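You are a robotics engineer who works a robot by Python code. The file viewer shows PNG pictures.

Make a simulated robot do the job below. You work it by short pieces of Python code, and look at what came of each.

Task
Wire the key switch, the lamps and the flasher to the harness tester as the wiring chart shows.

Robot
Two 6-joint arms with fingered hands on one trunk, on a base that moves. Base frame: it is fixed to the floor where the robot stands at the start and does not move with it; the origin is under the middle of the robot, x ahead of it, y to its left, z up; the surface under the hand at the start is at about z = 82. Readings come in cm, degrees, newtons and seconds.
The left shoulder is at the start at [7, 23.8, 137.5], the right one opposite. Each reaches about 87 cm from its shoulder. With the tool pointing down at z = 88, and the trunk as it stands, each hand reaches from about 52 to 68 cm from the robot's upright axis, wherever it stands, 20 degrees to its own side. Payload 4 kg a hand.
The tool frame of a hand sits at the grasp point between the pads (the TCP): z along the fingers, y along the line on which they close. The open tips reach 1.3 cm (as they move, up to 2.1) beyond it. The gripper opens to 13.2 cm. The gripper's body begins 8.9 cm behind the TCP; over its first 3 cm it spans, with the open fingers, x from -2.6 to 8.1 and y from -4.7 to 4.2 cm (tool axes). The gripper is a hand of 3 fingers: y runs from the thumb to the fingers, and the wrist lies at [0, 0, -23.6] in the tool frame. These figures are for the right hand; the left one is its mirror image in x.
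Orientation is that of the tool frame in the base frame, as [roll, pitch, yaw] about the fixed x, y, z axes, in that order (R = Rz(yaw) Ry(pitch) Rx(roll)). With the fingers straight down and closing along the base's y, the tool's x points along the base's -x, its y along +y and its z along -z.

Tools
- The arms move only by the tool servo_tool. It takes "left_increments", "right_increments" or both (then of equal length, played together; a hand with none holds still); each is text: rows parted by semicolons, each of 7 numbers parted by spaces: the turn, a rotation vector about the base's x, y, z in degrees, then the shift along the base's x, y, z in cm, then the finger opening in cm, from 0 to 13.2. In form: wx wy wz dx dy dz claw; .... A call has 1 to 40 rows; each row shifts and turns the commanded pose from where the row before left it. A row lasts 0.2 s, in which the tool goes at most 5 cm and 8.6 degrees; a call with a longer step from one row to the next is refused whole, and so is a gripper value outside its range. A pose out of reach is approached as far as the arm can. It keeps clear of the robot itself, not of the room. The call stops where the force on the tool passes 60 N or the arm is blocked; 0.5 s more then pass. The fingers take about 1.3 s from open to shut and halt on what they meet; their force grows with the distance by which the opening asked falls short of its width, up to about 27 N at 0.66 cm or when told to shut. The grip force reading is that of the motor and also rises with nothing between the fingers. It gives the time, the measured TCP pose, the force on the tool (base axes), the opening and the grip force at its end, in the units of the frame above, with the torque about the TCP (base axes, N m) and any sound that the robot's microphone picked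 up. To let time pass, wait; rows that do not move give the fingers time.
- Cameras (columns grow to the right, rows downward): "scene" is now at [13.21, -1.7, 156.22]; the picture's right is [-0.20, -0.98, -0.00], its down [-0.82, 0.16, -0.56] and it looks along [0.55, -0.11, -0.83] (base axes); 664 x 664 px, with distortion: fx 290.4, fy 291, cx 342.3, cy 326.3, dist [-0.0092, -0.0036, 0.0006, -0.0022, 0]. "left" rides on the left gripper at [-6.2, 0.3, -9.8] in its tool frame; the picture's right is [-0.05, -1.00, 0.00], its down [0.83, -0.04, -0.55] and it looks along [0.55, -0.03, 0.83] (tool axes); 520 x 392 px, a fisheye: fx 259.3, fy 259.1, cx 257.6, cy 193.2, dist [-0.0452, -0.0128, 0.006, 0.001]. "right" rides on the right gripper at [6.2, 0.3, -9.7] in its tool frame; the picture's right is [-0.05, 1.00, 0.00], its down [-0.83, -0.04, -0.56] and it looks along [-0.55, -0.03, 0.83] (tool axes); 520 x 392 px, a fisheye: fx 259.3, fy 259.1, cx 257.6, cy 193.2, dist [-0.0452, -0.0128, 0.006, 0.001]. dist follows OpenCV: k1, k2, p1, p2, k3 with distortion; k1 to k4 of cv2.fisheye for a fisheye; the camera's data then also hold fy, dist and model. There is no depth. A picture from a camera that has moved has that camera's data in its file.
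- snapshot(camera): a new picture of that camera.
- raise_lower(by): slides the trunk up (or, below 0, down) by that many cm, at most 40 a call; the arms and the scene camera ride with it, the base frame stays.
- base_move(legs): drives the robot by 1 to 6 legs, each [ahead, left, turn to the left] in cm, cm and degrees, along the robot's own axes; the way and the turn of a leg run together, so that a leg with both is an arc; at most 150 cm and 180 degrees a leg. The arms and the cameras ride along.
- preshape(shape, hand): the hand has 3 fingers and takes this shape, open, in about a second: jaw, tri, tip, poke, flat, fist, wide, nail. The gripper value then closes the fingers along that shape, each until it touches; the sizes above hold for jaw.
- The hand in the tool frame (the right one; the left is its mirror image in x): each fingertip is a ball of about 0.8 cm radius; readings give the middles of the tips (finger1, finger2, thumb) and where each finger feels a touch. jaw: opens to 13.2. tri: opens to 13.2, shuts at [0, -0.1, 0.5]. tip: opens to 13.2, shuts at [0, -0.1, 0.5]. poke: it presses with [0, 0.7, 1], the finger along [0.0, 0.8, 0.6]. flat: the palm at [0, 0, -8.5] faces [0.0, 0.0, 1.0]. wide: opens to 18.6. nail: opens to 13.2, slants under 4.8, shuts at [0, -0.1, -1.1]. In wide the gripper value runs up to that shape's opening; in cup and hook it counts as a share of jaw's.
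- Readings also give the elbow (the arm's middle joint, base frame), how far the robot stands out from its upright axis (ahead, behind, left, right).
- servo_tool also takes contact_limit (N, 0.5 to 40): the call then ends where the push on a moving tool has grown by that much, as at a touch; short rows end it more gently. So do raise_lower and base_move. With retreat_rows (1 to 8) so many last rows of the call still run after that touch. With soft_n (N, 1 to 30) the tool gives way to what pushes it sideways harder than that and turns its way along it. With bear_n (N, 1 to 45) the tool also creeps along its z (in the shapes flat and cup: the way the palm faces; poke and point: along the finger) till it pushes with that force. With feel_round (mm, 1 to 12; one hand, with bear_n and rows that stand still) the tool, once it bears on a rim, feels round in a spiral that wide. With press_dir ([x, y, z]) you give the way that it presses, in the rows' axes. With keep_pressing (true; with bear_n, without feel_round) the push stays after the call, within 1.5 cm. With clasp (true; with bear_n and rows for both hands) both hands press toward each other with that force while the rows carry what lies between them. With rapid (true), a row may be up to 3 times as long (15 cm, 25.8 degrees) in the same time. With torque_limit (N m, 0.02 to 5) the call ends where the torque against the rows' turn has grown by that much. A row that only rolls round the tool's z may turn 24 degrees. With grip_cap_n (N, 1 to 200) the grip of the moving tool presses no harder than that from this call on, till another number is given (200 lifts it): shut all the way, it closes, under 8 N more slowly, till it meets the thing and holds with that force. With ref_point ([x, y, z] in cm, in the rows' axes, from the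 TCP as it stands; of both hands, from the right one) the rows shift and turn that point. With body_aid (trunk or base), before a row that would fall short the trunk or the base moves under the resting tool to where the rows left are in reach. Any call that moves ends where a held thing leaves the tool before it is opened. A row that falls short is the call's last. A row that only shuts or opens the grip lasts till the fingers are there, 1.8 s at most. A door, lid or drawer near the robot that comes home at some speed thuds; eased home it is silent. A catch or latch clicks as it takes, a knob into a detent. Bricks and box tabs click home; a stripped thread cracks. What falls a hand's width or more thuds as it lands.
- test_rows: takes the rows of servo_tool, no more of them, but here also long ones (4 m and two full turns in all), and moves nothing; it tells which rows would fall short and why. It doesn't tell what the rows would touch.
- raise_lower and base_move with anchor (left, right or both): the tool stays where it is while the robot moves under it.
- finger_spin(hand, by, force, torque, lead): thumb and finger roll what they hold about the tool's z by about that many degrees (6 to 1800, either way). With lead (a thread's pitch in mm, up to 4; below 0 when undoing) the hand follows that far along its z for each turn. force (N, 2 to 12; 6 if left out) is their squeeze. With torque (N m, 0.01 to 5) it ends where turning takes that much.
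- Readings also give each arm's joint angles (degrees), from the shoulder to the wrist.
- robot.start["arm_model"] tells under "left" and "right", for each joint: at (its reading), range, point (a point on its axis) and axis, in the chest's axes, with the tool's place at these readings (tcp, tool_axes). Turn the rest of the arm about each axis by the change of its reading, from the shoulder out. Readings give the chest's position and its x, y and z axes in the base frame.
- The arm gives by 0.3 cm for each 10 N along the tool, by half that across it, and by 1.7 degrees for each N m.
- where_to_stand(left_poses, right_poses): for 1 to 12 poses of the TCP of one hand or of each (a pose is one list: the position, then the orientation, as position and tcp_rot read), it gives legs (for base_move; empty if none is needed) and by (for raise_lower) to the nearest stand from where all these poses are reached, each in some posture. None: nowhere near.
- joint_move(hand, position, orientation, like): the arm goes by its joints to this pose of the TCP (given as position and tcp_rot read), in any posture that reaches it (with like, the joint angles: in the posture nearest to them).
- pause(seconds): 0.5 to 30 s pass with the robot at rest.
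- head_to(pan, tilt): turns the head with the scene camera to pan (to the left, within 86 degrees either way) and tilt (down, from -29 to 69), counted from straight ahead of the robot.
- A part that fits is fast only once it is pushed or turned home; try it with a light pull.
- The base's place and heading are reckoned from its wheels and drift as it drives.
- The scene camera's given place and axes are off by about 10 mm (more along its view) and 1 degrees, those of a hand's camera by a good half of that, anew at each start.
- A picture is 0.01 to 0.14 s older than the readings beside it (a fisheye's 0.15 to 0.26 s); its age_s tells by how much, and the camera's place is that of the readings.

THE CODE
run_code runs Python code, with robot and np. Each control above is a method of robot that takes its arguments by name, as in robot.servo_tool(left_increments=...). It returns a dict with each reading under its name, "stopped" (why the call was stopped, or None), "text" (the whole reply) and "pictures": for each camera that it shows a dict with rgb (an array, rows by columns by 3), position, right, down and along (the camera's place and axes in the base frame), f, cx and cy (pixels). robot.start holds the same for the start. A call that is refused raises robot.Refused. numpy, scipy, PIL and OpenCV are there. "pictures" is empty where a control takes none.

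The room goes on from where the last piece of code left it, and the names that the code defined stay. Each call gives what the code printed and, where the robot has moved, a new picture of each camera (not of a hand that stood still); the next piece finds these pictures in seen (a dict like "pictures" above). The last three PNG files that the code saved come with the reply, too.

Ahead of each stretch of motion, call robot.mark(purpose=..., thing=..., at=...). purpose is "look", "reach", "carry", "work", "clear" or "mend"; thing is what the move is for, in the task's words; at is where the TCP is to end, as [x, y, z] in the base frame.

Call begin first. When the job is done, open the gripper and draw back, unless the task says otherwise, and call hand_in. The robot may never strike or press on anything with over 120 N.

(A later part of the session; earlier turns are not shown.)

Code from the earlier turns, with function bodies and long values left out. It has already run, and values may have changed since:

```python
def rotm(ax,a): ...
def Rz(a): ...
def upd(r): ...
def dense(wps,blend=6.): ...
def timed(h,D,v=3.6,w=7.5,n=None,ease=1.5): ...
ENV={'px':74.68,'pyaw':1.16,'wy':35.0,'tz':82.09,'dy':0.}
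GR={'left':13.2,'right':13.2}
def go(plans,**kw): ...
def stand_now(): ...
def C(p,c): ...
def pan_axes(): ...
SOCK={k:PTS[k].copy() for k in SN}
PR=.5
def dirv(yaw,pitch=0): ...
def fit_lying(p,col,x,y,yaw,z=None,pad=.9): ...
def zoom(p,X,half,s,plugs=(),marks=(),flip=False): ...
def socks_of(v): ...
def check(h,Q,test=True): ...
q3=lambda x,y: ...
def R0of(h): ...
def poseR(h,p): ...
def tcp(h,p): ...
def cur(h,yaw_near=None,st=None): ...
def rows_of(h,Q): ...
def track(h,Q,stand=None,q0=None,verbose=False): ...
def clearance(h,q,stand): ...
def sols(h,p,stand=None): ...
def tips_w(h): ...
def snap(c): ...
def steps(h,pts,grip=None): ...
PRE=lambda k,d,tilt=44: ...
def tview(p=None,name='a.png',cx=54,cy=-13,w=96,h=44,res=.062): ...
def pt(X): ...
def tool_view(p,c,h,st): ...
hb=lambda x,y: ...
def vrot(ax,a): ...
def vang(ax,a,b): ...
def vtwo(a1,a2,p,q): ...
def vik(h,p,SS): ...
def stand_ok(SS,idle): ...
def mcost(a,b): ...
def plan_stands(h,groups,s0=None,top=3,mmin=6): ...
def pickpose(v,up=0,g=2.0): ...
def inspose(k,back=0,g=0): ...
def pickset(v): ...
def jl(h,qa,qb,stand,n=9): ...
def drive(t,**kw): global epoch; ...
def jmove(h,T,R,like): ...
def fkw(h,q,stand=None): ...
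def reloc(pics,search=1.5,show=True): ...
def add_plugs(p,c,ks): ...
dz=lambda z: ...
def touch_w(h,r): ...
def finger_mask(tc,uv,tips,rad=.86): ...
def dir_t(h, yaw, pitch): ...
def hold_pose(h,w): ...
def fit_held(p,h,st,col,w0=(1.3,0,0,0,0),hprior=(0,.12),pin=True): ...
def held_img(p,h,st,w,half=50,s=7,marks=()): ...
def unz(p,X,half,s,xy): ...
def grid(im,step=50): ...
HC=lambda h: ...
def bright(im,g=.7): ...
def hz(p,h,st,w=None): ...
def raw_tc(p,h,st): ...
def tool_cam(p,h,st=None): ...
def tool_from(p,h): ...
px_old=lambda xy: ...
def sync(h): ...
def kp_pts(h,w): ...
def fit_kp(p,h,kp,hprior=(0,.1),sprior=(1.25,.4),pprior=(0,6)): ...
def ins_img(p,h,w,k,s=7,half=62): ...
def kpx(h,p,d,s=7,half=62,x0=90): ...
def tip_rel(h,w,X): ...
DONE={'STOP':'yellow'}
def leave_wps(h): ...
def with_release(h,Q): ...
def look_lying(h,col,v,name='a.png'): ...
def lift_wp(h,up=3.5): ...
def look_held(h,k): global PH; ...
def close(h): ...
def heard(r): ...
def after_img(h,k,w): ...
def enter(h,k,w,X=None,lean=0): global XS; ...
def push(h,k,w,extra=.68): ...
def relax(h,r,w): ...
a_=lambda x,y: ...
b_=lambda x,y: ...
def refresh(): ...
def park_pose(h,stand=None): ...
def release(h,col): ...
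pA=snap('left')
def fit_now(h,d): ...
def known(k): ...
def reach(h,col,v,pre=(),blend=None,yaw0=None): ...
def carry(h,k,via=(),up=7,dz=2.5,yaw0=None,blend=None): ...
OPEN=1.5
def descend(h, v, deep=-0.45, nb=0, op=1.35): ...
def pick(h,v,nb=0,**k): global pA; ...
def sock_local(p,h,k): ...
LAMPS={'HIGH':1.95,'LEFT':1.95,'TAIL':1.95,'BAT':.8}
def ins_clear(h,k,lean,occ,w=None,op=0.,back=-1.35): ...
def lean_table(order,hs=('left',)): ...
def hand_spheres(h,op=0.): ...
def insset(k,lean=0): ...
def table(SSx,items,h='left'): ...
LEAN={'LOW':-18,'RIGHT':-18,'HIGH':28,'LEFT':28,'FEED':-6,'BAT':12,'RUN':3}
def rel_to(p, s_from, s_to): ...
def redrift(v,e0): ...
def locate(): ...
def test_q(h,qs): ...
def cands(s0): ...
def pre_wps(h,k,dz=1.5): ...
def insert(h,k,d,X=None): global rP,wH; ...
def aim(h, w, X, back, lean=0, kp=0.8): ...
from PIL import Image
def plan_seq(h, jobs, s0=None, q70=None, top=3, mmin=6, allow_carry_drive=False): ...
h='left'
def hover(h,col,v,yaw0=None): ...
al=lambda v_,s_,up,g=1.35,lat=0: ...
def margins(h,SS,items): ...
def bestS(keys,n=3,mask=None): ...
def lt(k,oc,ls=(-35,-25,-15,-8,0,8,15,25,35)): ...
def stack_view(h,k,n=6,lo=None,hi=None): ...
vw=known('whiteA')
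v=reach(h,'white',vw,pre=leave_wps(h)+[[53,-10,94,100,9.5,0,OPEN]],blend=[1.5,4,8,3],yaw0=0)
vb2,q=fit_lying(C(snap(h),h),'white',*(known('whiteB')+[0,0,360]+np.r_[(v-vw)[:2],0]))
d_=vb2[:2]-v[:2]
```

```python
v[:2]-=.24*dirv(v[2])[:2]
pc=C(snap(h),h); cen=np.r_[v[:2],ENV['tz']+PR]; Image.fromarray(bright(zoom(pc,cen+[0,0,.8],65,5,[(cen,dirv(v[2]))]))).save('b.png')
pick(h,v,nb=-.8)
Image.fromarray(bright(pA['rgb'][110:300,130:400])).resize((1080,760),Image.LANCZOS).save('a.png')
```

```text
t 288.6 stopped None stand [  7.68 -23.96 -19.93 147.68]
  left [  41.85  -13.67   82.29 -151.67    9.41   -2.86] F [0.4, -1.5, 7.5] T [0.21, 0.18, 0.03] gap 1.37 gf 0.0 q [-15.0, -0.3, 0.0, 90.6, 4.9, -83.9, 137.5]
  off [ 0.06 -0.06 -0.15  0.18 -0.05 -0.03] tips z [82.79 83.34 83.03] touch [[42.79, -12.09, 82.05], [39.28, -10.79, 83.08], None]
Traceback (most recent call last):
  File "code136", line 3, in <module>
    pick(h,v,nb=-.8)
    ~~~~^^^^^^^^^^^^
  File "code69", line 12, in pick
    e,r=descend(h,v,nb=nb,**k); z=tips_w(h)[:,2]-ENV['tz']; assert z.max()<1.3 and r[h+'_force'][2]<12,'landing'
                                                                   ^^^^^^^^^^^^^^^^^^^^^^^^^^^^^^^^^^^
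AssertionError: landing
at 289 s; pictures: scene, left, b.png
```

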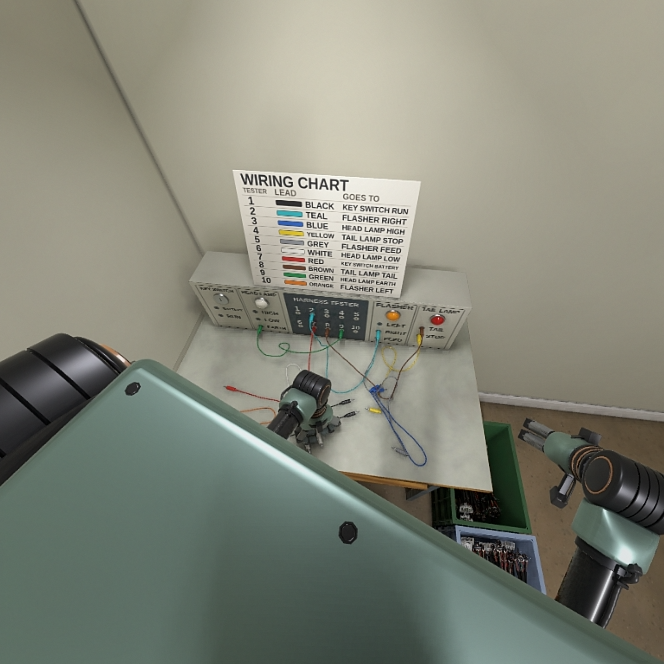

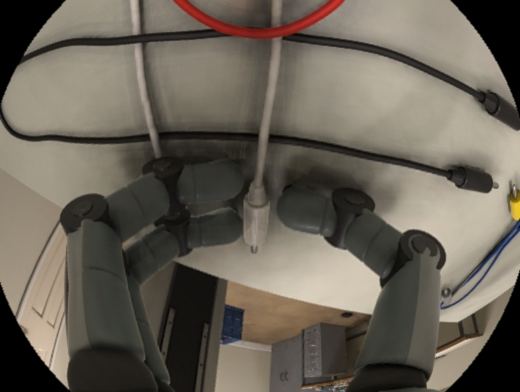

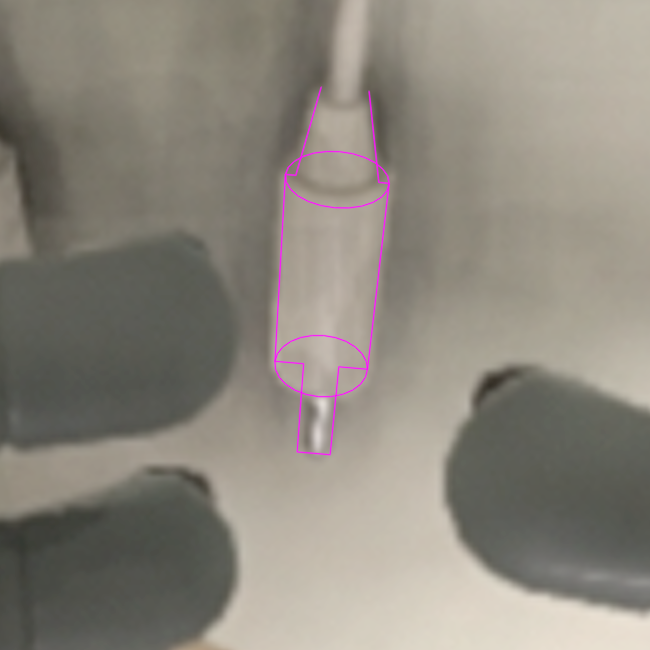

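```python
ok=close(h); print(ok,tips_w(h)[:,2],cur(h,208)); p=snap(h)
Image.fromarray(bright(p['rgb'][110:300,130:400])).resize((1080,760),Image.LANCZOS).save('a.png')
```

```text
closed [[-1.16, 0.79, -1.07], [1.21, 1.05, -1.27], [-0.01, -1.09, -1.19]] F [0.6, -0.5, 7.5] gf 6.3 [[42.81, -12.84, 82.25], [39.49, -11.17, 82.93], [42.08, -14.11, 82.72]]
True [82.81 83.4  83.02] [ 41.69 -13.97  82.35 208.31   9.43  -2.81]
at 290 s; pictures: scene, left, a.png
```

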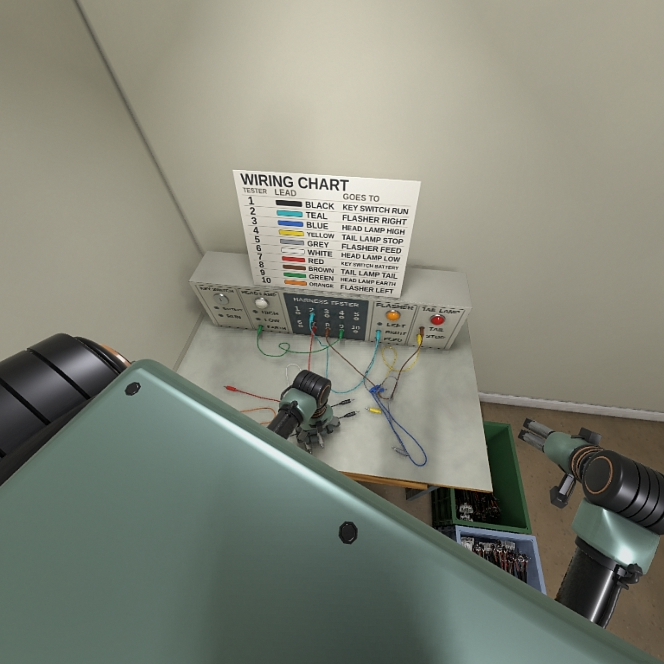

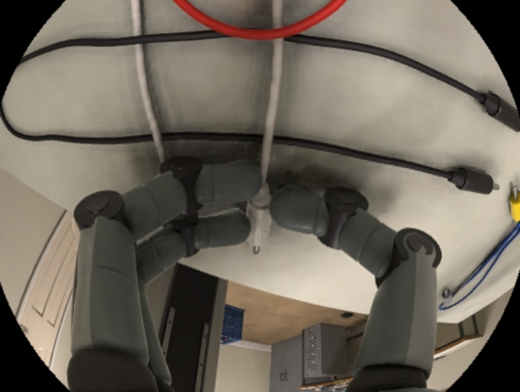

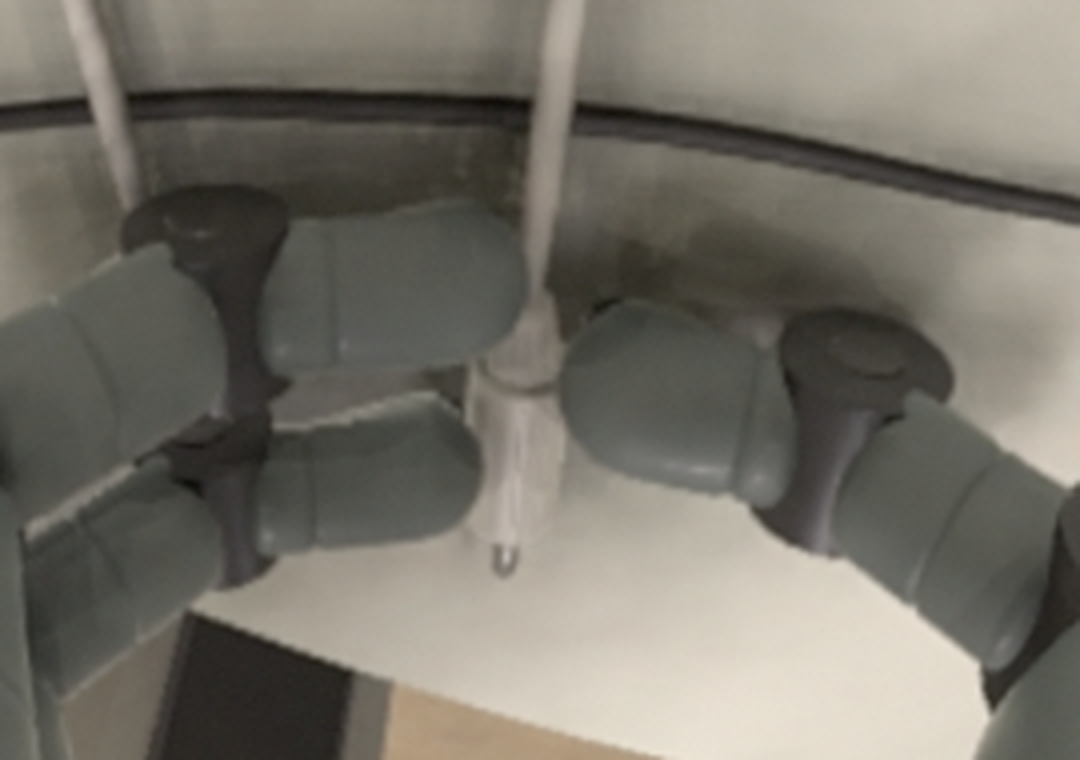

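```python
LEAN['6']=-22
robot.mark(purpose='carry',thing='white lead',at=tcp(h,inspose('6')).tolist())
c=np.r_[cur(h,208),0]
r=go({h:steps(h,[c+[0,0,z,0,0,0,0] for z in(.25,.6,1.1,1.8)])}); p=sync(h)
print(r['left_fingertips'],r['left_force'],touch_w(h,r),tips_w(h)[:,2],cur(h,208))
Image.fromarray(bright(p['rgb'][110:300,130:400])).resize((1080,760),Image.LANCZOS).save('a.png')
```

```text
t 291.0 stopped None stand [  7.8  -23.82 -19.93 147.67]
  left [  41.71  -13.57   83.9  -151.74    9.41   -2.66] F [0.3, -0.3, 0.1] T [0.02, -0.02, 0.0] gap 0.32 gf 5.5 q [-16.2, -0.3, 0.0, 94.6, 5.0, -86.6, 137.7]
[[-1.23, 0.86, -1.15], [1.21, 1.09, -1.06], [0.03, -1.17, -1.26]] [0.3, -0.3, 0.1] [[42.27, -12.76, 84.25], [40.63, -13.59, 84.19], [41.8, -14.05, 84.18]] [84.38 84.7  84.6 ] [ 41.62 -13.79  83.85 208.33   9.49  -2.61]
at 291 s; pictures: scene, left, a.png
```

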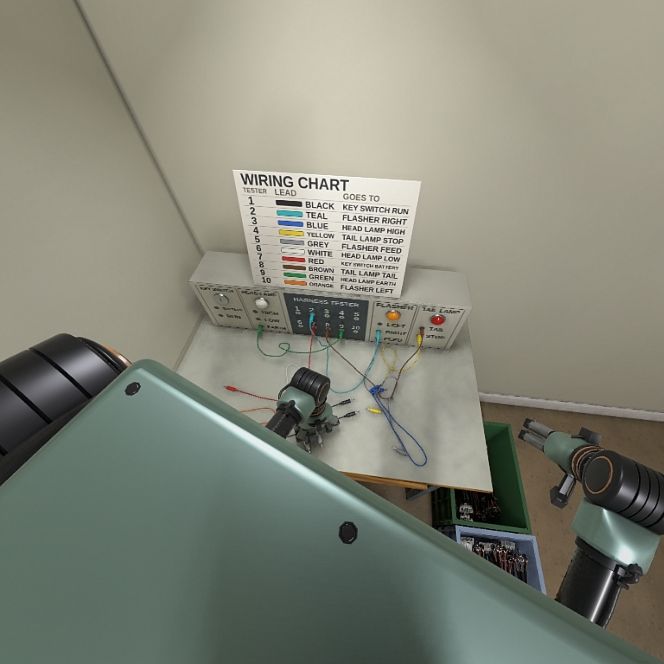

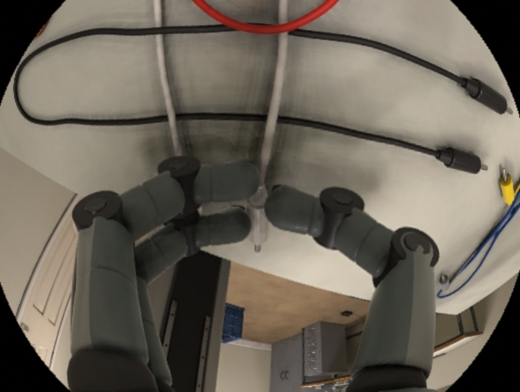

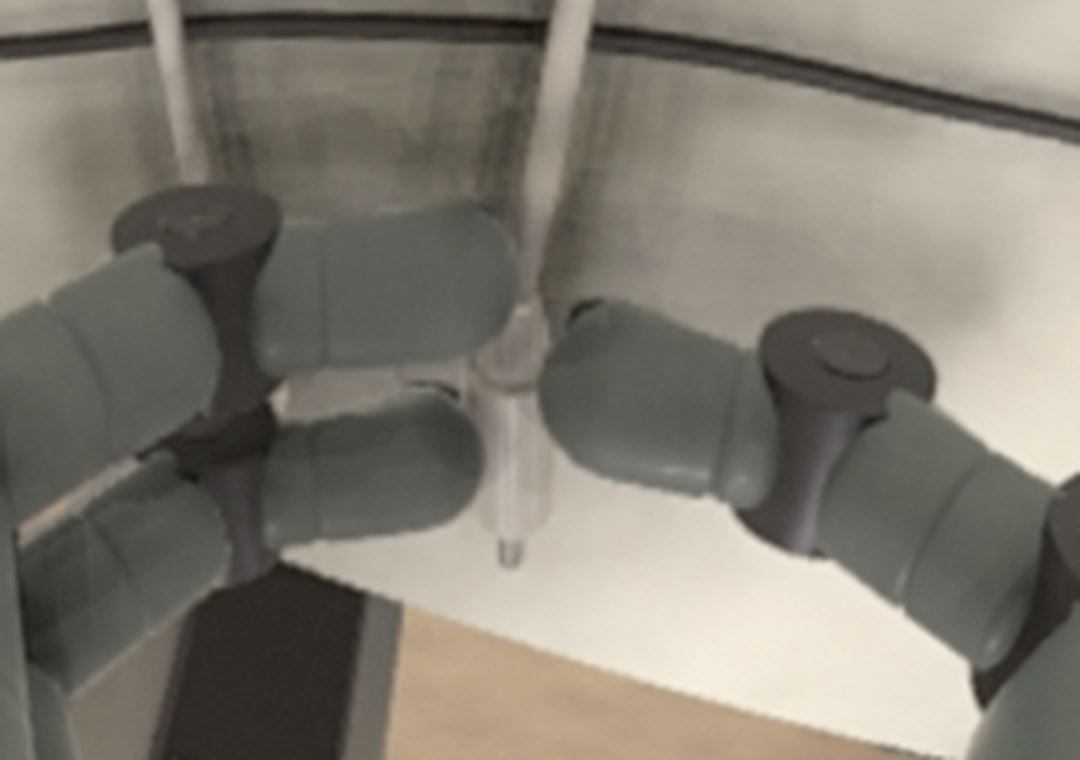

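```python
carry('left','6',via=[[50,-4,91.5,100,9.5,-4,0]],up=5,dz=3,blend=[4,8,4],yaw0=208)
```

```text
left {'margin': 10.0, 'clear': (3.7, 'palm-/panel'), 'jump': 13, 'q': [10, 29, 0, 59, 54, -63, -95], 'n': 33}
t 298.0 stopped None stand [  7.78 -23.81 -19.93 147.54]
  left [ 68.56  -1.32  87.72  -2.69  10.8  -22.04] F [0.4, 0.7, 0.1] T [0.0, 0.01, -0.02] gap 0.21 gf 11.5 q [9.1, 29.9, 0.0, 59.8, 55.1, -62.6, -95.1]
[[-1.25, 0.84, -1.09], [1.21, 1.09, -1.06], [0.05, -0.97, -1.23]] [[-0.69, 0.27, -0.88], [1.09, 0.41, -0.43], [0.36, -0.47, -0.52]] []
at 298 s; pictures: scene, left, a.png
```

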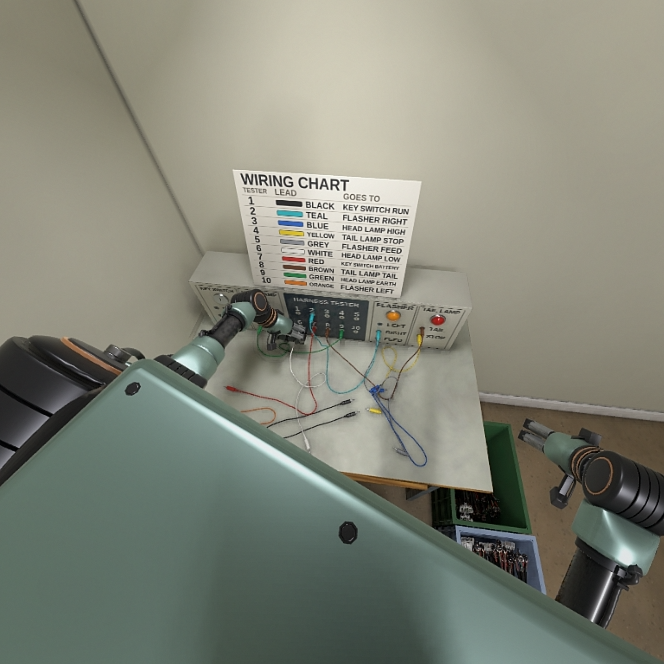

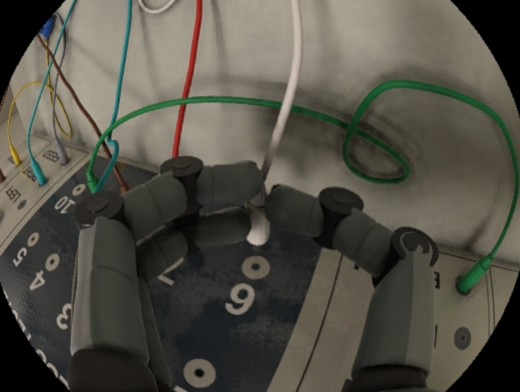

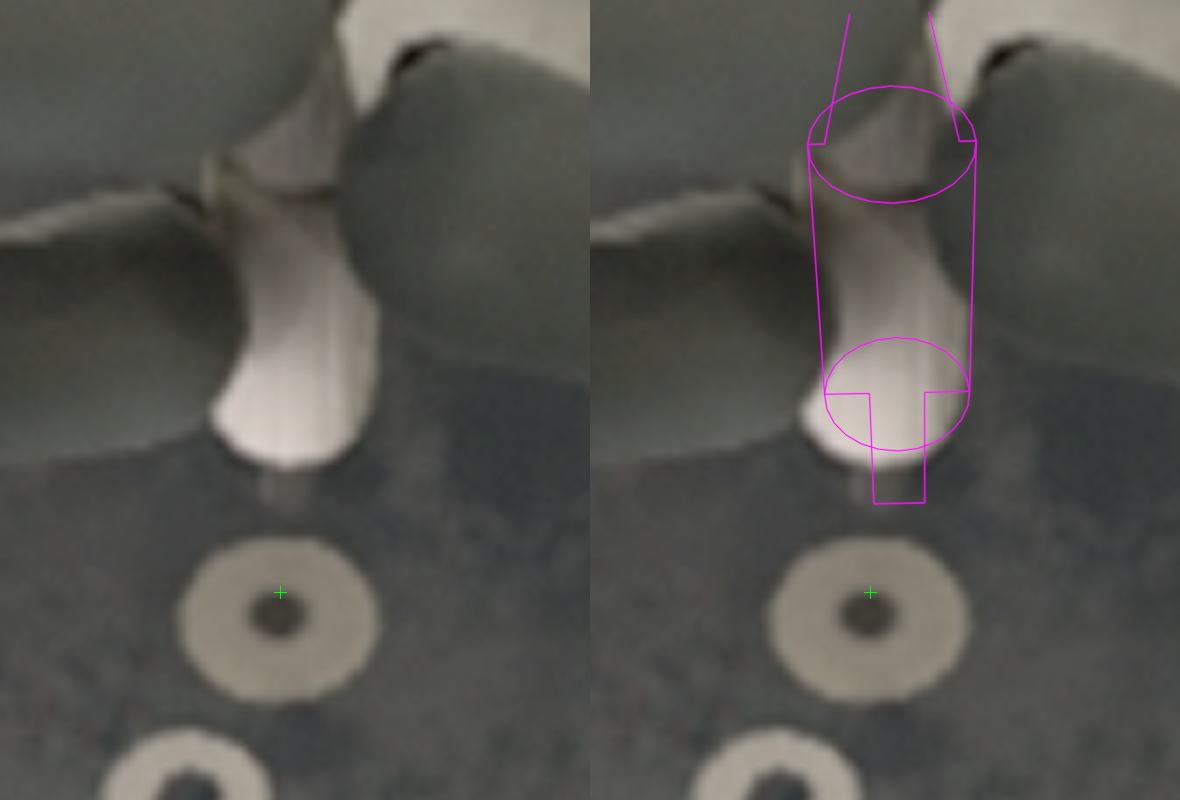

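```python
d={'tip':(286,513),'front':(290,463),'neck':(288,195)}
w=fit_now(h,d)
for L in(-18,-22,-26): print(L,ins_clear(h,'6',L,list(DONE),w=w),ins_clear(h,'6',L,list(DONE),w=w,op=.7),aim(h,w,SOCK['6'],0,L))
stack_view(h,'6')
```

```text
hold [ 1.27 -0.18  0.17  2.41 -1.59] res [ 0.42  0.09 -0.58 -0.11  0.41  0.03  0.01  0.03 -0.26  0.24]
-18 ((0.6888000033450559, '2'), 0.6456970133519031) ((0.42928468212488324, '2'), 0.6750900311198091) [ 70.12  -1.39  87.68  -1.02  11.55 -17.98   0.  ]
-22 ((0.8176181063612638, '2'), 0.6456970133518956) ((0.5396291795956185, '2'), 0.6750900311198087) [ 70.12  -1.4   87.67  -1.08  11.74 -21.98   0.  ]
-26 ((0.8721199710003775, '2'), 0.6456970133518931) ((0.5479304488515977, '2'), 0.6750900311198076) [ 70.12  -1.42  87.66  -1.16  11.94 -25.98   0.  ]
at 298 s; pictures: a.png
```

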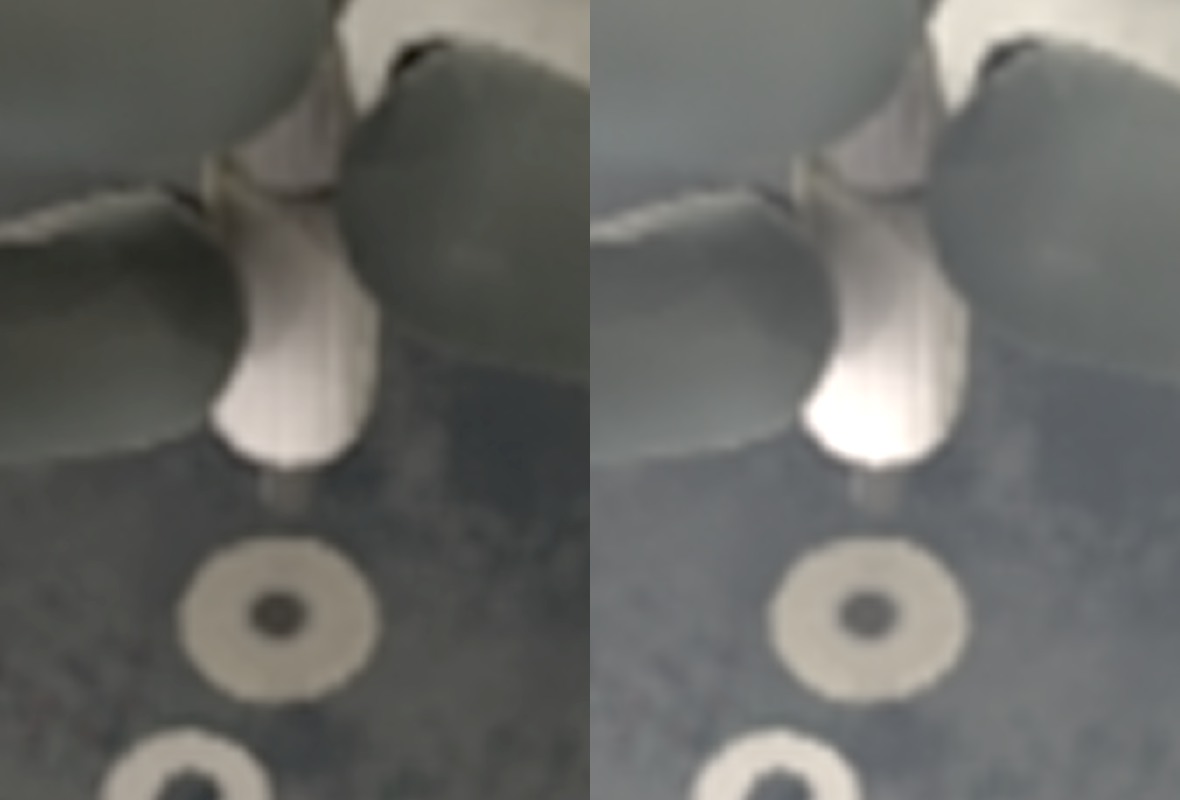

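```python
insert('left','6',d)
```

```text
hold [ 1.27 -0.18  0.17  2.41 -1.59] res [ 0.42  0.09 -0.58 -0.11  0.41  0.03  0.01  0.03 -0.26  0.24]
panel shift [0.24 0.03 0.09] ['1', '4', '5', '6', '10', 'LOW', 'LEFT'] rms 0.6
tip rel [-1.61  0.07 -0.1 ]
t 299.9 stopped None stand [  7.85 -23.88 -19.93 147.54]
  left [ 70.52  -1.46  87.63  -1.39  11.65 -21.88] F [-3.3, -0.2, 0.5] T [0.03, -0.09, 0.01] gap 0.13 gf 15.9 q [12.9, 29.0, 0.0, 55.1, 53.8, -61.3, -95.9]
entered [ 0.5  -0.01 -0.05] []
t 301.4 stopped None stand [  7.41 -23.86 -19.92 147.61]
  left [ 71.48  -1.51  87.7   -1.31  11.21 -21.82] F [-14.1, -0.3, 1.5] T [0.05, -0.08, 0.01] gap 0.02 gf 25.0 q [16.6, 28.3, 0.0, 50.0, 53.4, -61.5, -98.1]
pushed [ 1.37  0.   -0.05] ['heard: snap'] [[-1.24, 0.69, -1.1], [1.21, 1.09, -1.06], [0.09, -0.97, -1.07]]
t 302.1 stopped None stand [  7.89 -23.86 -19.95 147.59]
  left [ 71.46  -1.51  87.72  -1.49  11.65 -21.88] F [-4.3, -0.3, -0.6] T [0.01, -0.02, -0.02] gap 0.01 gf 25.2 q [15.2, 28.6, 0.0, 52.3, 53.5, -61.4, -97.1]
relaxed [ 1.4  -0.13 -0.11] []
SEATED
at 302 s; pictures: scene, left, a.png
```

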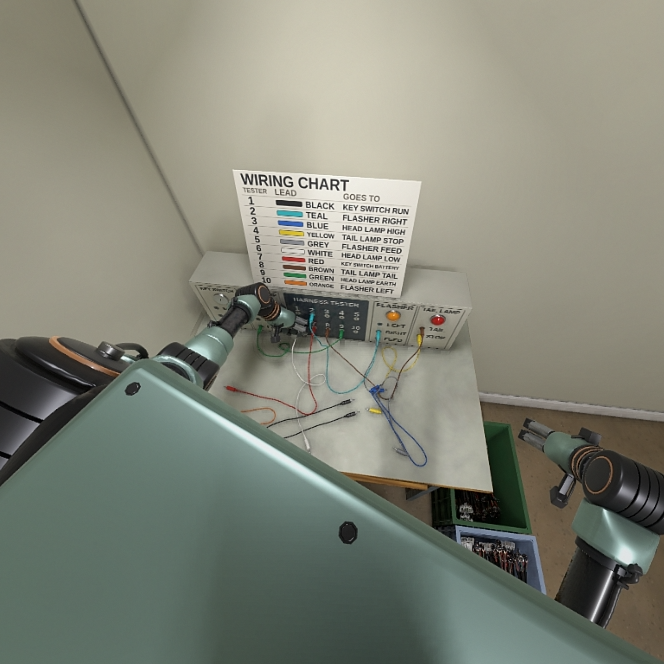

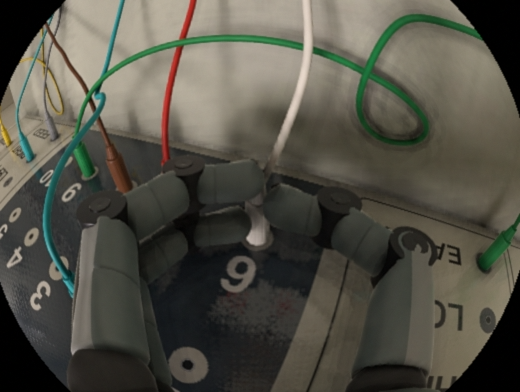

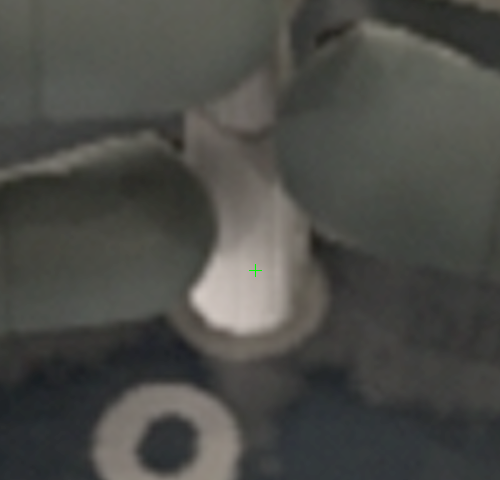

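```python
def hand_clear(h,p,occ=None,skip=None):
    op=max(0,(p[6]-.3)/2) if len(p)>6 else 0
    S=hand_spheres(h,op); X=tcp(h,p)+S[:,:3]@poseR(h,p).T; r=S[:,3]; n_,ex_,_=pan_axes(); out=[]
    for kk,H in LAMPS.items():
        c=SOCK[kk]+ex_*3.4; c[2]=98.65; D=X-c
        if H>1: d=np.minimum(np.linalg.norm(D,axis=1)-H,np.hypot(np.maximum(np.hypot(D@ex_,D[:,2])-2.3,0),np.maximum(-D@n_-.4,0)))
        else: d=np.hypot(np.maximum(np.hypot(D@ex_,D[:,2])-2.3,0),np.maximum(-D@n_-H,0))
        out.append((round(float((d-r).min()),2),'lamp'))
    for kk in (occ or DONE):
        if kk==skip: continue
        D=X-SOCK[kk]; s=np.clip(-D@n_,0,3.2); d=np.linalg.norm(D+s[:,None]*n_,axis=1)-np.where(s>2.45,.38,.5)
        out.append((round(float((d-r).min()),2),kk))
    return min(out)
def leave_wps(h):
    c=np.r_[cur(h),OPEN+.2]; n_=dirv(ENV['pyaw']); u_=Rz(ENV['pyaw'])@rotm([1,0,0],np.radians(c[5]))@np.array([0,0,1.])
    return [c+np.r_[-.9*n_+1.8*u_,0,0,0,0],c+np.r_[-5.5*n_+4.0*u_,0,0,0,0]]
release(h,'white')
s=np.r_[cur(h,0),GR[h]]
print([hand_clear(h,p_,skip='6') for p_ in dense([s]+leave_wps(h),[1.5])[::8]])
ks=['blackA','RUN','whiteB','LOW','blackB','1','redB','BAT','orangeA','10']
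s0=np.array(stand_now())
for dz_ in(0,-3,-6,-9,-12): print(dz_,{k:int(x[0]) for k,x in margins(h,np.array([s0+[0,0,0,dz_]]),ks).items()})
for p_ in insset('RUN',3): print(vik(h,p_,np.array([s0])))
p=tview(cx=53,cy=-8,w=70,h=44,res=.05)
```

```text
released [[-1.23, 1.72, -1.13], [1.23, 1.62, -1.08], [0.09, -1.8, -1.23]] []
[(0.56, '2'), (0.42, '2'), (0.29, '2'), (0.19, '2'), (0.2, '2'), (0.33, '2'), (1.02, '2'), (1.71, '2'), (2.47, '2'), (3.26, '2')]
0 {'blackA': 12, 'RUN': 3, 'whiteB': 22, 'LOW': 11, 'blackB': 2, '1': 28, 'redB': 38, 'BAT': 20, 'orangeA': 7, '10': 9}
-3 {'blackA': 11, 'RUN': 13, 'whiteB': 17, 'LOW': 19, 'blackB': 0, '1': 23, 'redB': 34, 'BAT': 25, 'orangeA': -99, '10': 8}
-6 {'blackA': 10, 'RUN': 19, 'whiteB': 12, 'LOW': 24, 'blackB': -1, '1': 19, 'redB': 29, 'BAT': 29, 'orangeA': -99, '10': 8}
-9 {'blackA': 10, 'RUN': 24, 'whiteB': 7, 'LOW': 29, 'blackB': -3, '1': 16, 'redB': -99, 'BAT': -99, 'orangeA': -99, '10': 7}
-12 {'blackA': 9, 'RUN': -99, 'whiteB': 2, 'LOW': 32, 'blackB': -5, '1': 12, 'redB': -99, 'BAT': -99, 'orangeA': -99, '10': 6}
(array([3.17]), array([[  24.36,   42.82,    0.  ,   26.53,   43.34,  -55.7 , -110.97]]))
(array([26.35]), array([[ -4.73,  52.29,  -0.  ,  59.64,  56.69, -58.21, -93.55]]))
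at 304 s; pictures: scene, left, a.png
```

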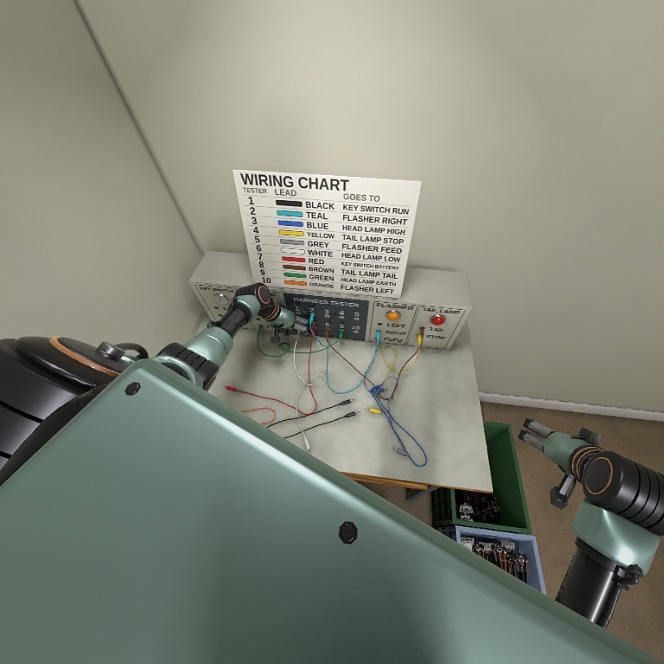

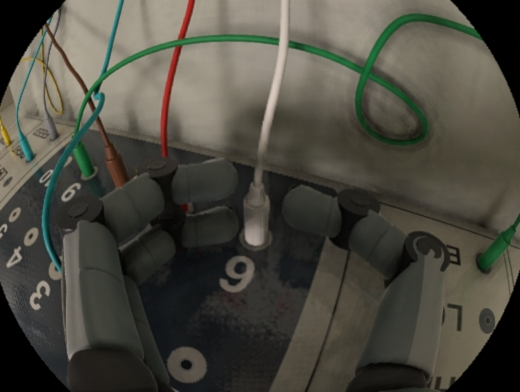

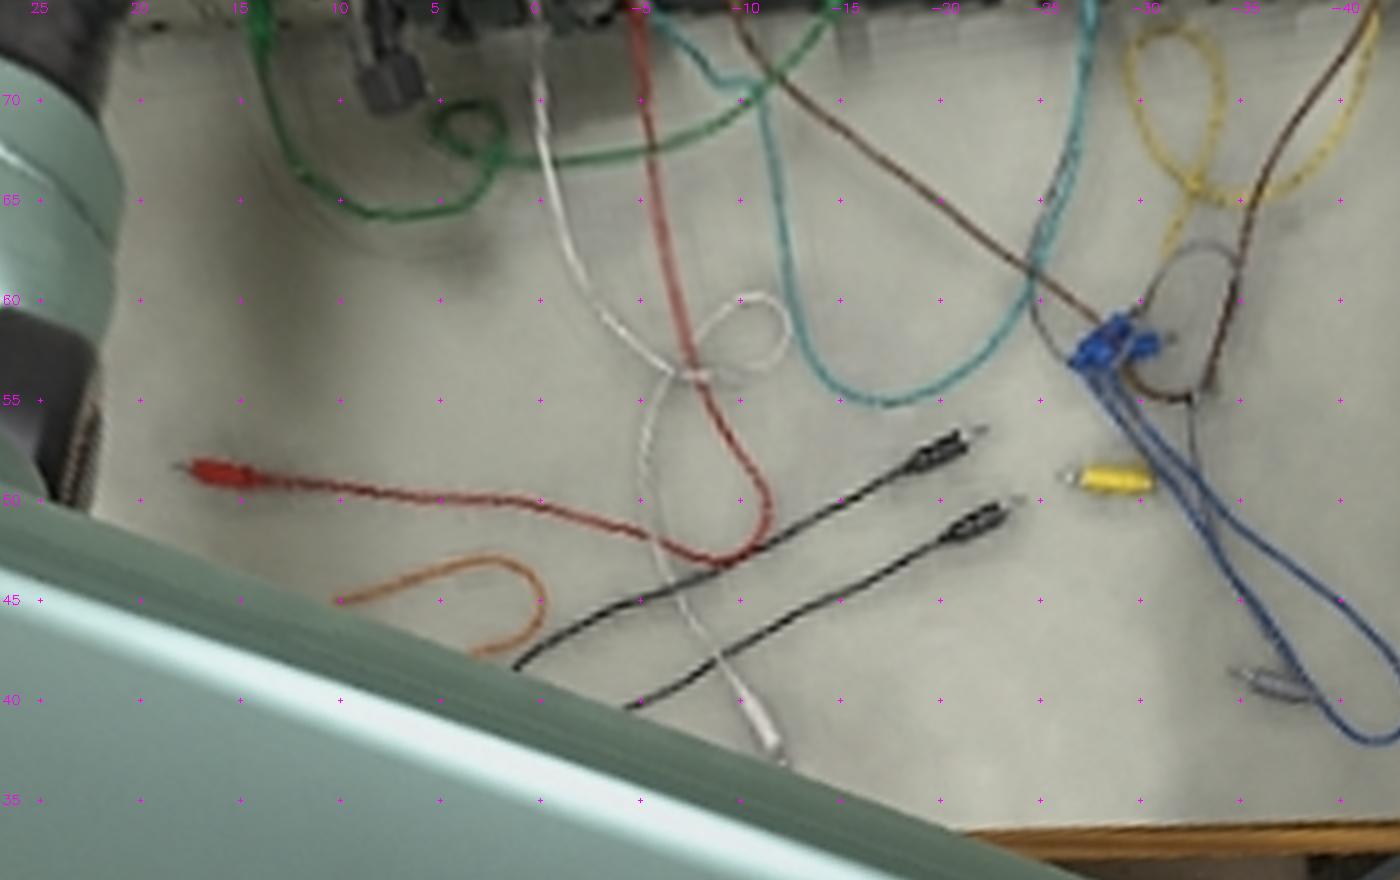

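```python
c=np.r_[cur(h,0),OPEN+.2]; n_=dirv(ENV['pyaw']); l_=dirv(ENV['pyaw']+90); u_=Rz(ENV['pyaw'])@rotm([1,0,0],np.radians(c[5]))@np.array([0,0,1.])
lv=[c+np.r_[-1.0*n_+1.4*u_+.35*l_,0,0,0,0],c+np.r_[-6*n_+3.3*u_+1.2*l_,0,0,0,0]]
print([hand_clear(h,p_,skip='6') for p_ in dense([c]+lv,[1.2])[::8]])
va=known('blackA'); print(va)
g=pickpose(va,2.6,OPEN)+[0,0,5,0,0,0,0]
robot.mark(purpose='reach',thing='black lead',at=tcp(h,pickpose(va)).tolist())
Q=timed(h,dense([c]+lv+[[57,-6,93.5,-25,9.5,-8,OPEN],g+[0,.5,1.5,2,0,0,0],g],[1.2,3,5,2]),v=3.5); assert check(h,Q)
go({h:Q}); r=upd(robot.raise_lower(by=-5)); print(stand_now())
v=look_lying(h,'black',va)
p=snap(h); vb2,q=fit_lying(C(p,h),'black',*(known('blackB')+np.r_[(v-va)[:2],0])); d_=vb2[:2]-v[:2]; print(vb2,q,'along',d_@dirv(v[2])[:2],'left',d_@dirv(v[2]+90)[:2])
Image.fromarray(bright(np.array(Image.fromarray(p['rgb']).resize((1300,980),Image.LANCZOS)))).save('b.png')
```

```text
[(0.56, '2'), (0.47, '2'), (0.4, '2'), (0.35, '2'), (0.44, '2'), (0.61, '2'), (1.2, '2'), (2.08, '2'), (3.08, '2'), (4.11, '2')]
[ 52.38 -19.91 -62.47]
left {'margin': 8.0, 'clear': (1.2, 'fin/panel'), 'jump': 12, 'q': [-9, -3, 0, 99, 4, -84, -133], 'n': 13}
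t 306.6 stopped None stand [  7.8  -23.94 -19.93 147.55]
  left [ 51.71 -19.11  90.23 -62.47   9.4   -0.39] F [-0.4, 0.3, 0.3] T [-0.01, 0.02, 0.0] gap 1.58 gf 0.1 q [-9.3, -3.1, 0.0, 100.5, 3.5, -84.4, -133.2]
(np.float64(7.801125184038637), np.float64(-23.894485153961053), np.float64(-19.931707893698672), np.float64(142.74))
plug [ 52.44 -19.77 -63.2 ] q 0.81 moved [ 0.07  0.14 -0.73]
[ 48.27 -20.15 -62.84] 0.40070110520698066 along -1.5423531990214983 left -3.8918286414463963
at 308 s; pictures: scene, right, left, a.png, b.png
```

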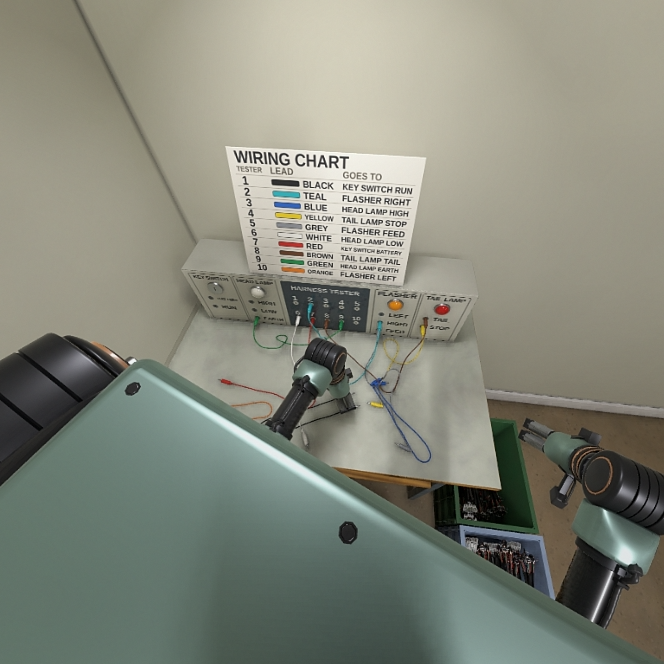

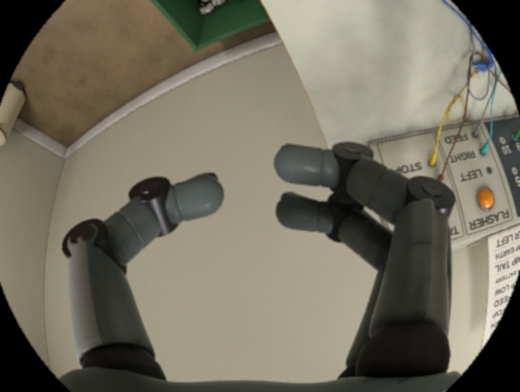

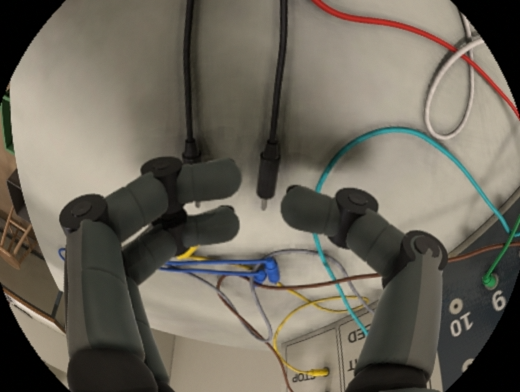

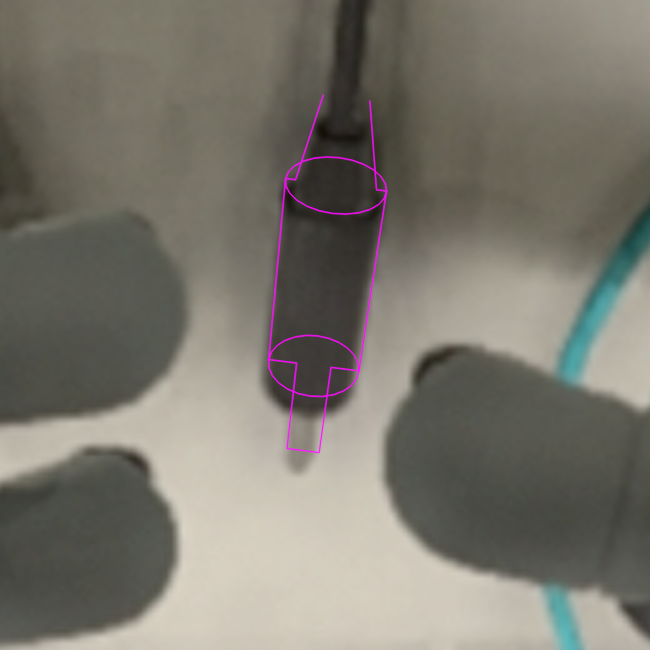

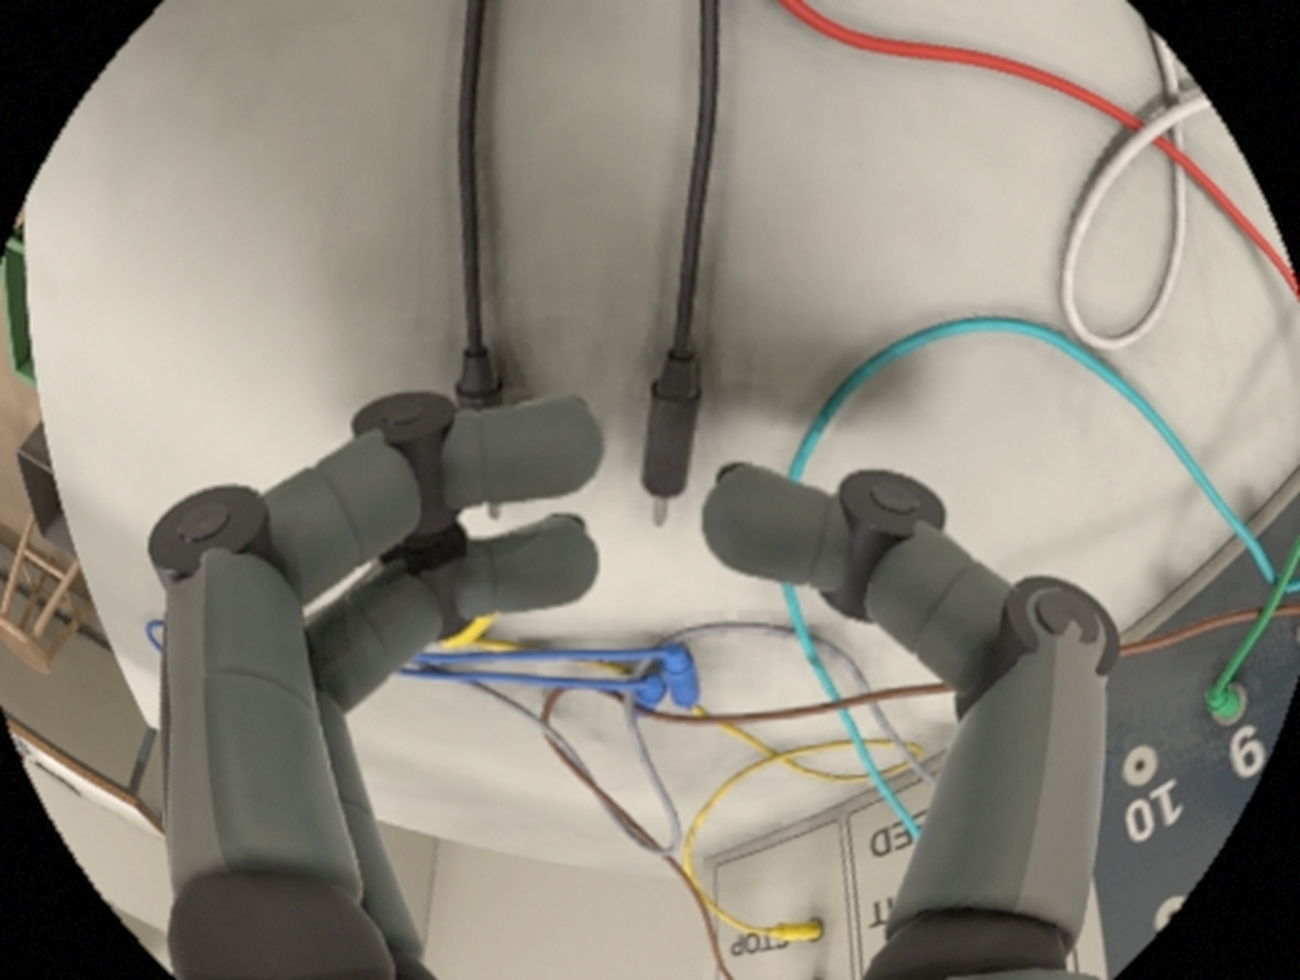

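```python
v[:2]+=.24*dirv(v[2])[:2]
e,r=descend(h,v,nb=-.8); z=tips_w(h)[:,2]-ENV['tz']
assert z[2]<1.2 and z[0]<1.0 and z[1]<1.42 and r[h+'_force'][2]<12
ok=close(h); print(ok,tips_w(h)[:,2]); p=snap(h)
Image.fromarray(bright(p['rgb'][110:300,130:400])).resize((1080,760),Image.LANCZOS).save('a.png')
```

```text
t 309.6 stopped None stand [  7.71 -23.92 -19.93 142.7 ]
  left [ 52.11 -18.94  82.19 -63.18   9.51  -2.86] F [-1.2, 0.4, 6.5] T [-0.01, 0.12, 0.0] gap 1.4 gf 0.1 q [-6.6, -0.5, 0.0, 92.1, 8.2, -80.5, -134.1]
  off [ 0.02 -0.07 -0.18  0.04  0.   -0.04] tips z [82.89 83.21 82.96] touch [[50.58, -17.96, 81.94], [49.05, -21.49, 83.01], [53.18, -17.9, 82.05]]
  closed [[-1.12, 1.03, -1.17], [1.17, 1.06, -1.04], [0.03, -1.17, -1.32]] F [-0.8, -0.6, 3.5] gf 7.8 [[50.87, -17.83, 82.17], [52.16, -19.97, 82.96], [52.54, -18.55, 82.76]]
True [82.83 83.08 83.06]
at 311 s; pictures: scene, left, a.png
```

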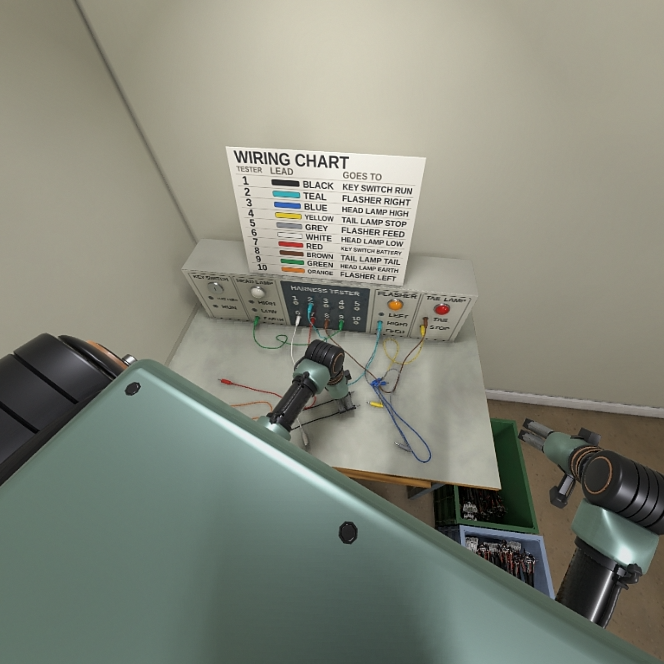

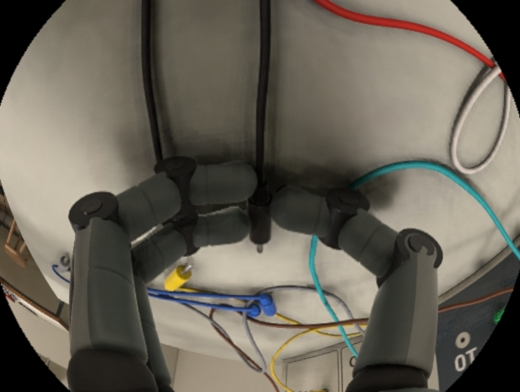

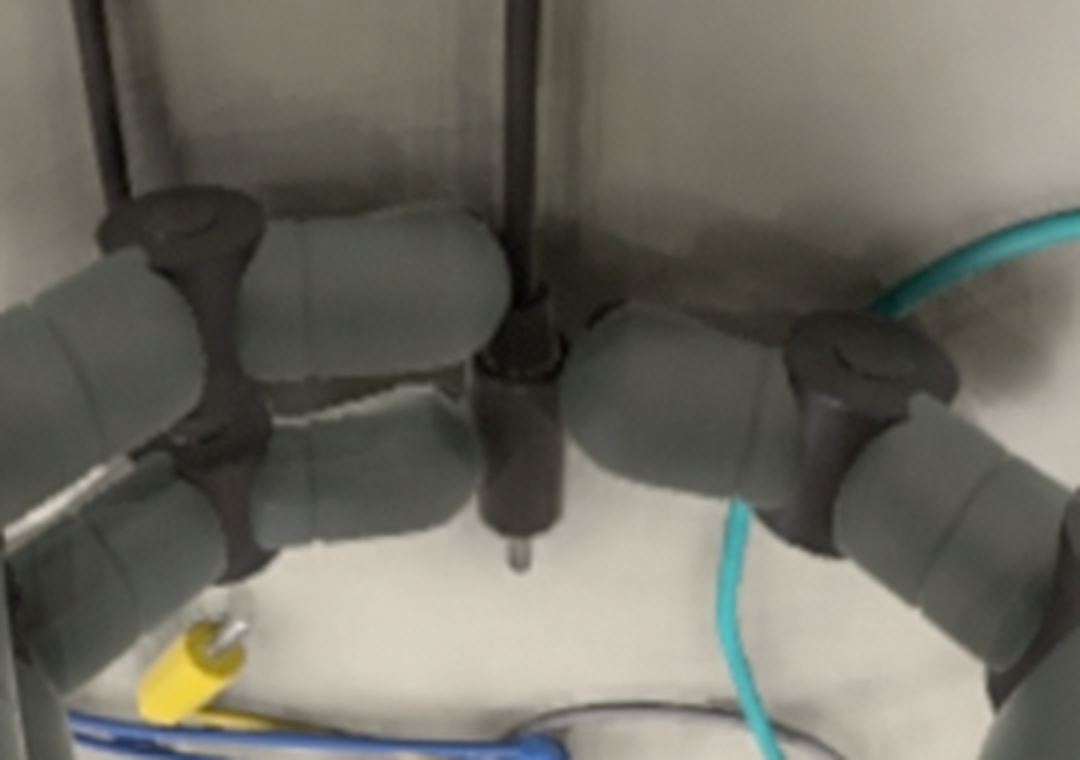

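```python
LEAN['1']=-12
robot.mark(purpose='carry',thing='black lead',at=tcp(h,inspose('1')).tolist())
s=np.r_[cur(h,-63),0]
wps=[s+[-.3,0,3,0,0,1,0],s+[-1.5,2,9,3,0,2,0],[55,-5,96.5,-25,9.5,-5,0]]+pre_wps(h,'1',2)
Q=timed(h,dense([s]+wps,[1.5,4,6,4]),v=3.1); assert check(h,Q)
r=go({h:Q},grip_cap_n=16); print(r[h+'_fingertips'],r.get(h+'_touch'),heard(r)); look_held(h,'1'); stack_view(h,'1')
```

```text
left {'margin': 9.4, 'clear': (3.7, 'palm-/panel'), 'jump': 11, 'q': [5, 37, 0, 88, 45, -81, -73], 'n': 14}
t 313.9 stopped None stand [  7.9  -23.92 -19.93 142.68]
  left [ 68.33  -1.13  94.44  -2.64  10.11 -11.52] F [-0.5, 0.3, -0.3] T [-0.02, 0.01, -0.01] gap 0.21 gf 11.4 q [4.0, 37.3, 0.0, 89.1, 45.4, -80.2, -72.7]
[[-1.13, 0.93, -1.19], [1.16, 0.91, -1.0], [0.01, -1.08, -1.18]] [[-0.96, 0.33, -1.01], [0.99, 0.39, -0.66], [0.18, -0.48, -0.75]] []
at 315 s; pictures: scene, left, a.png
```

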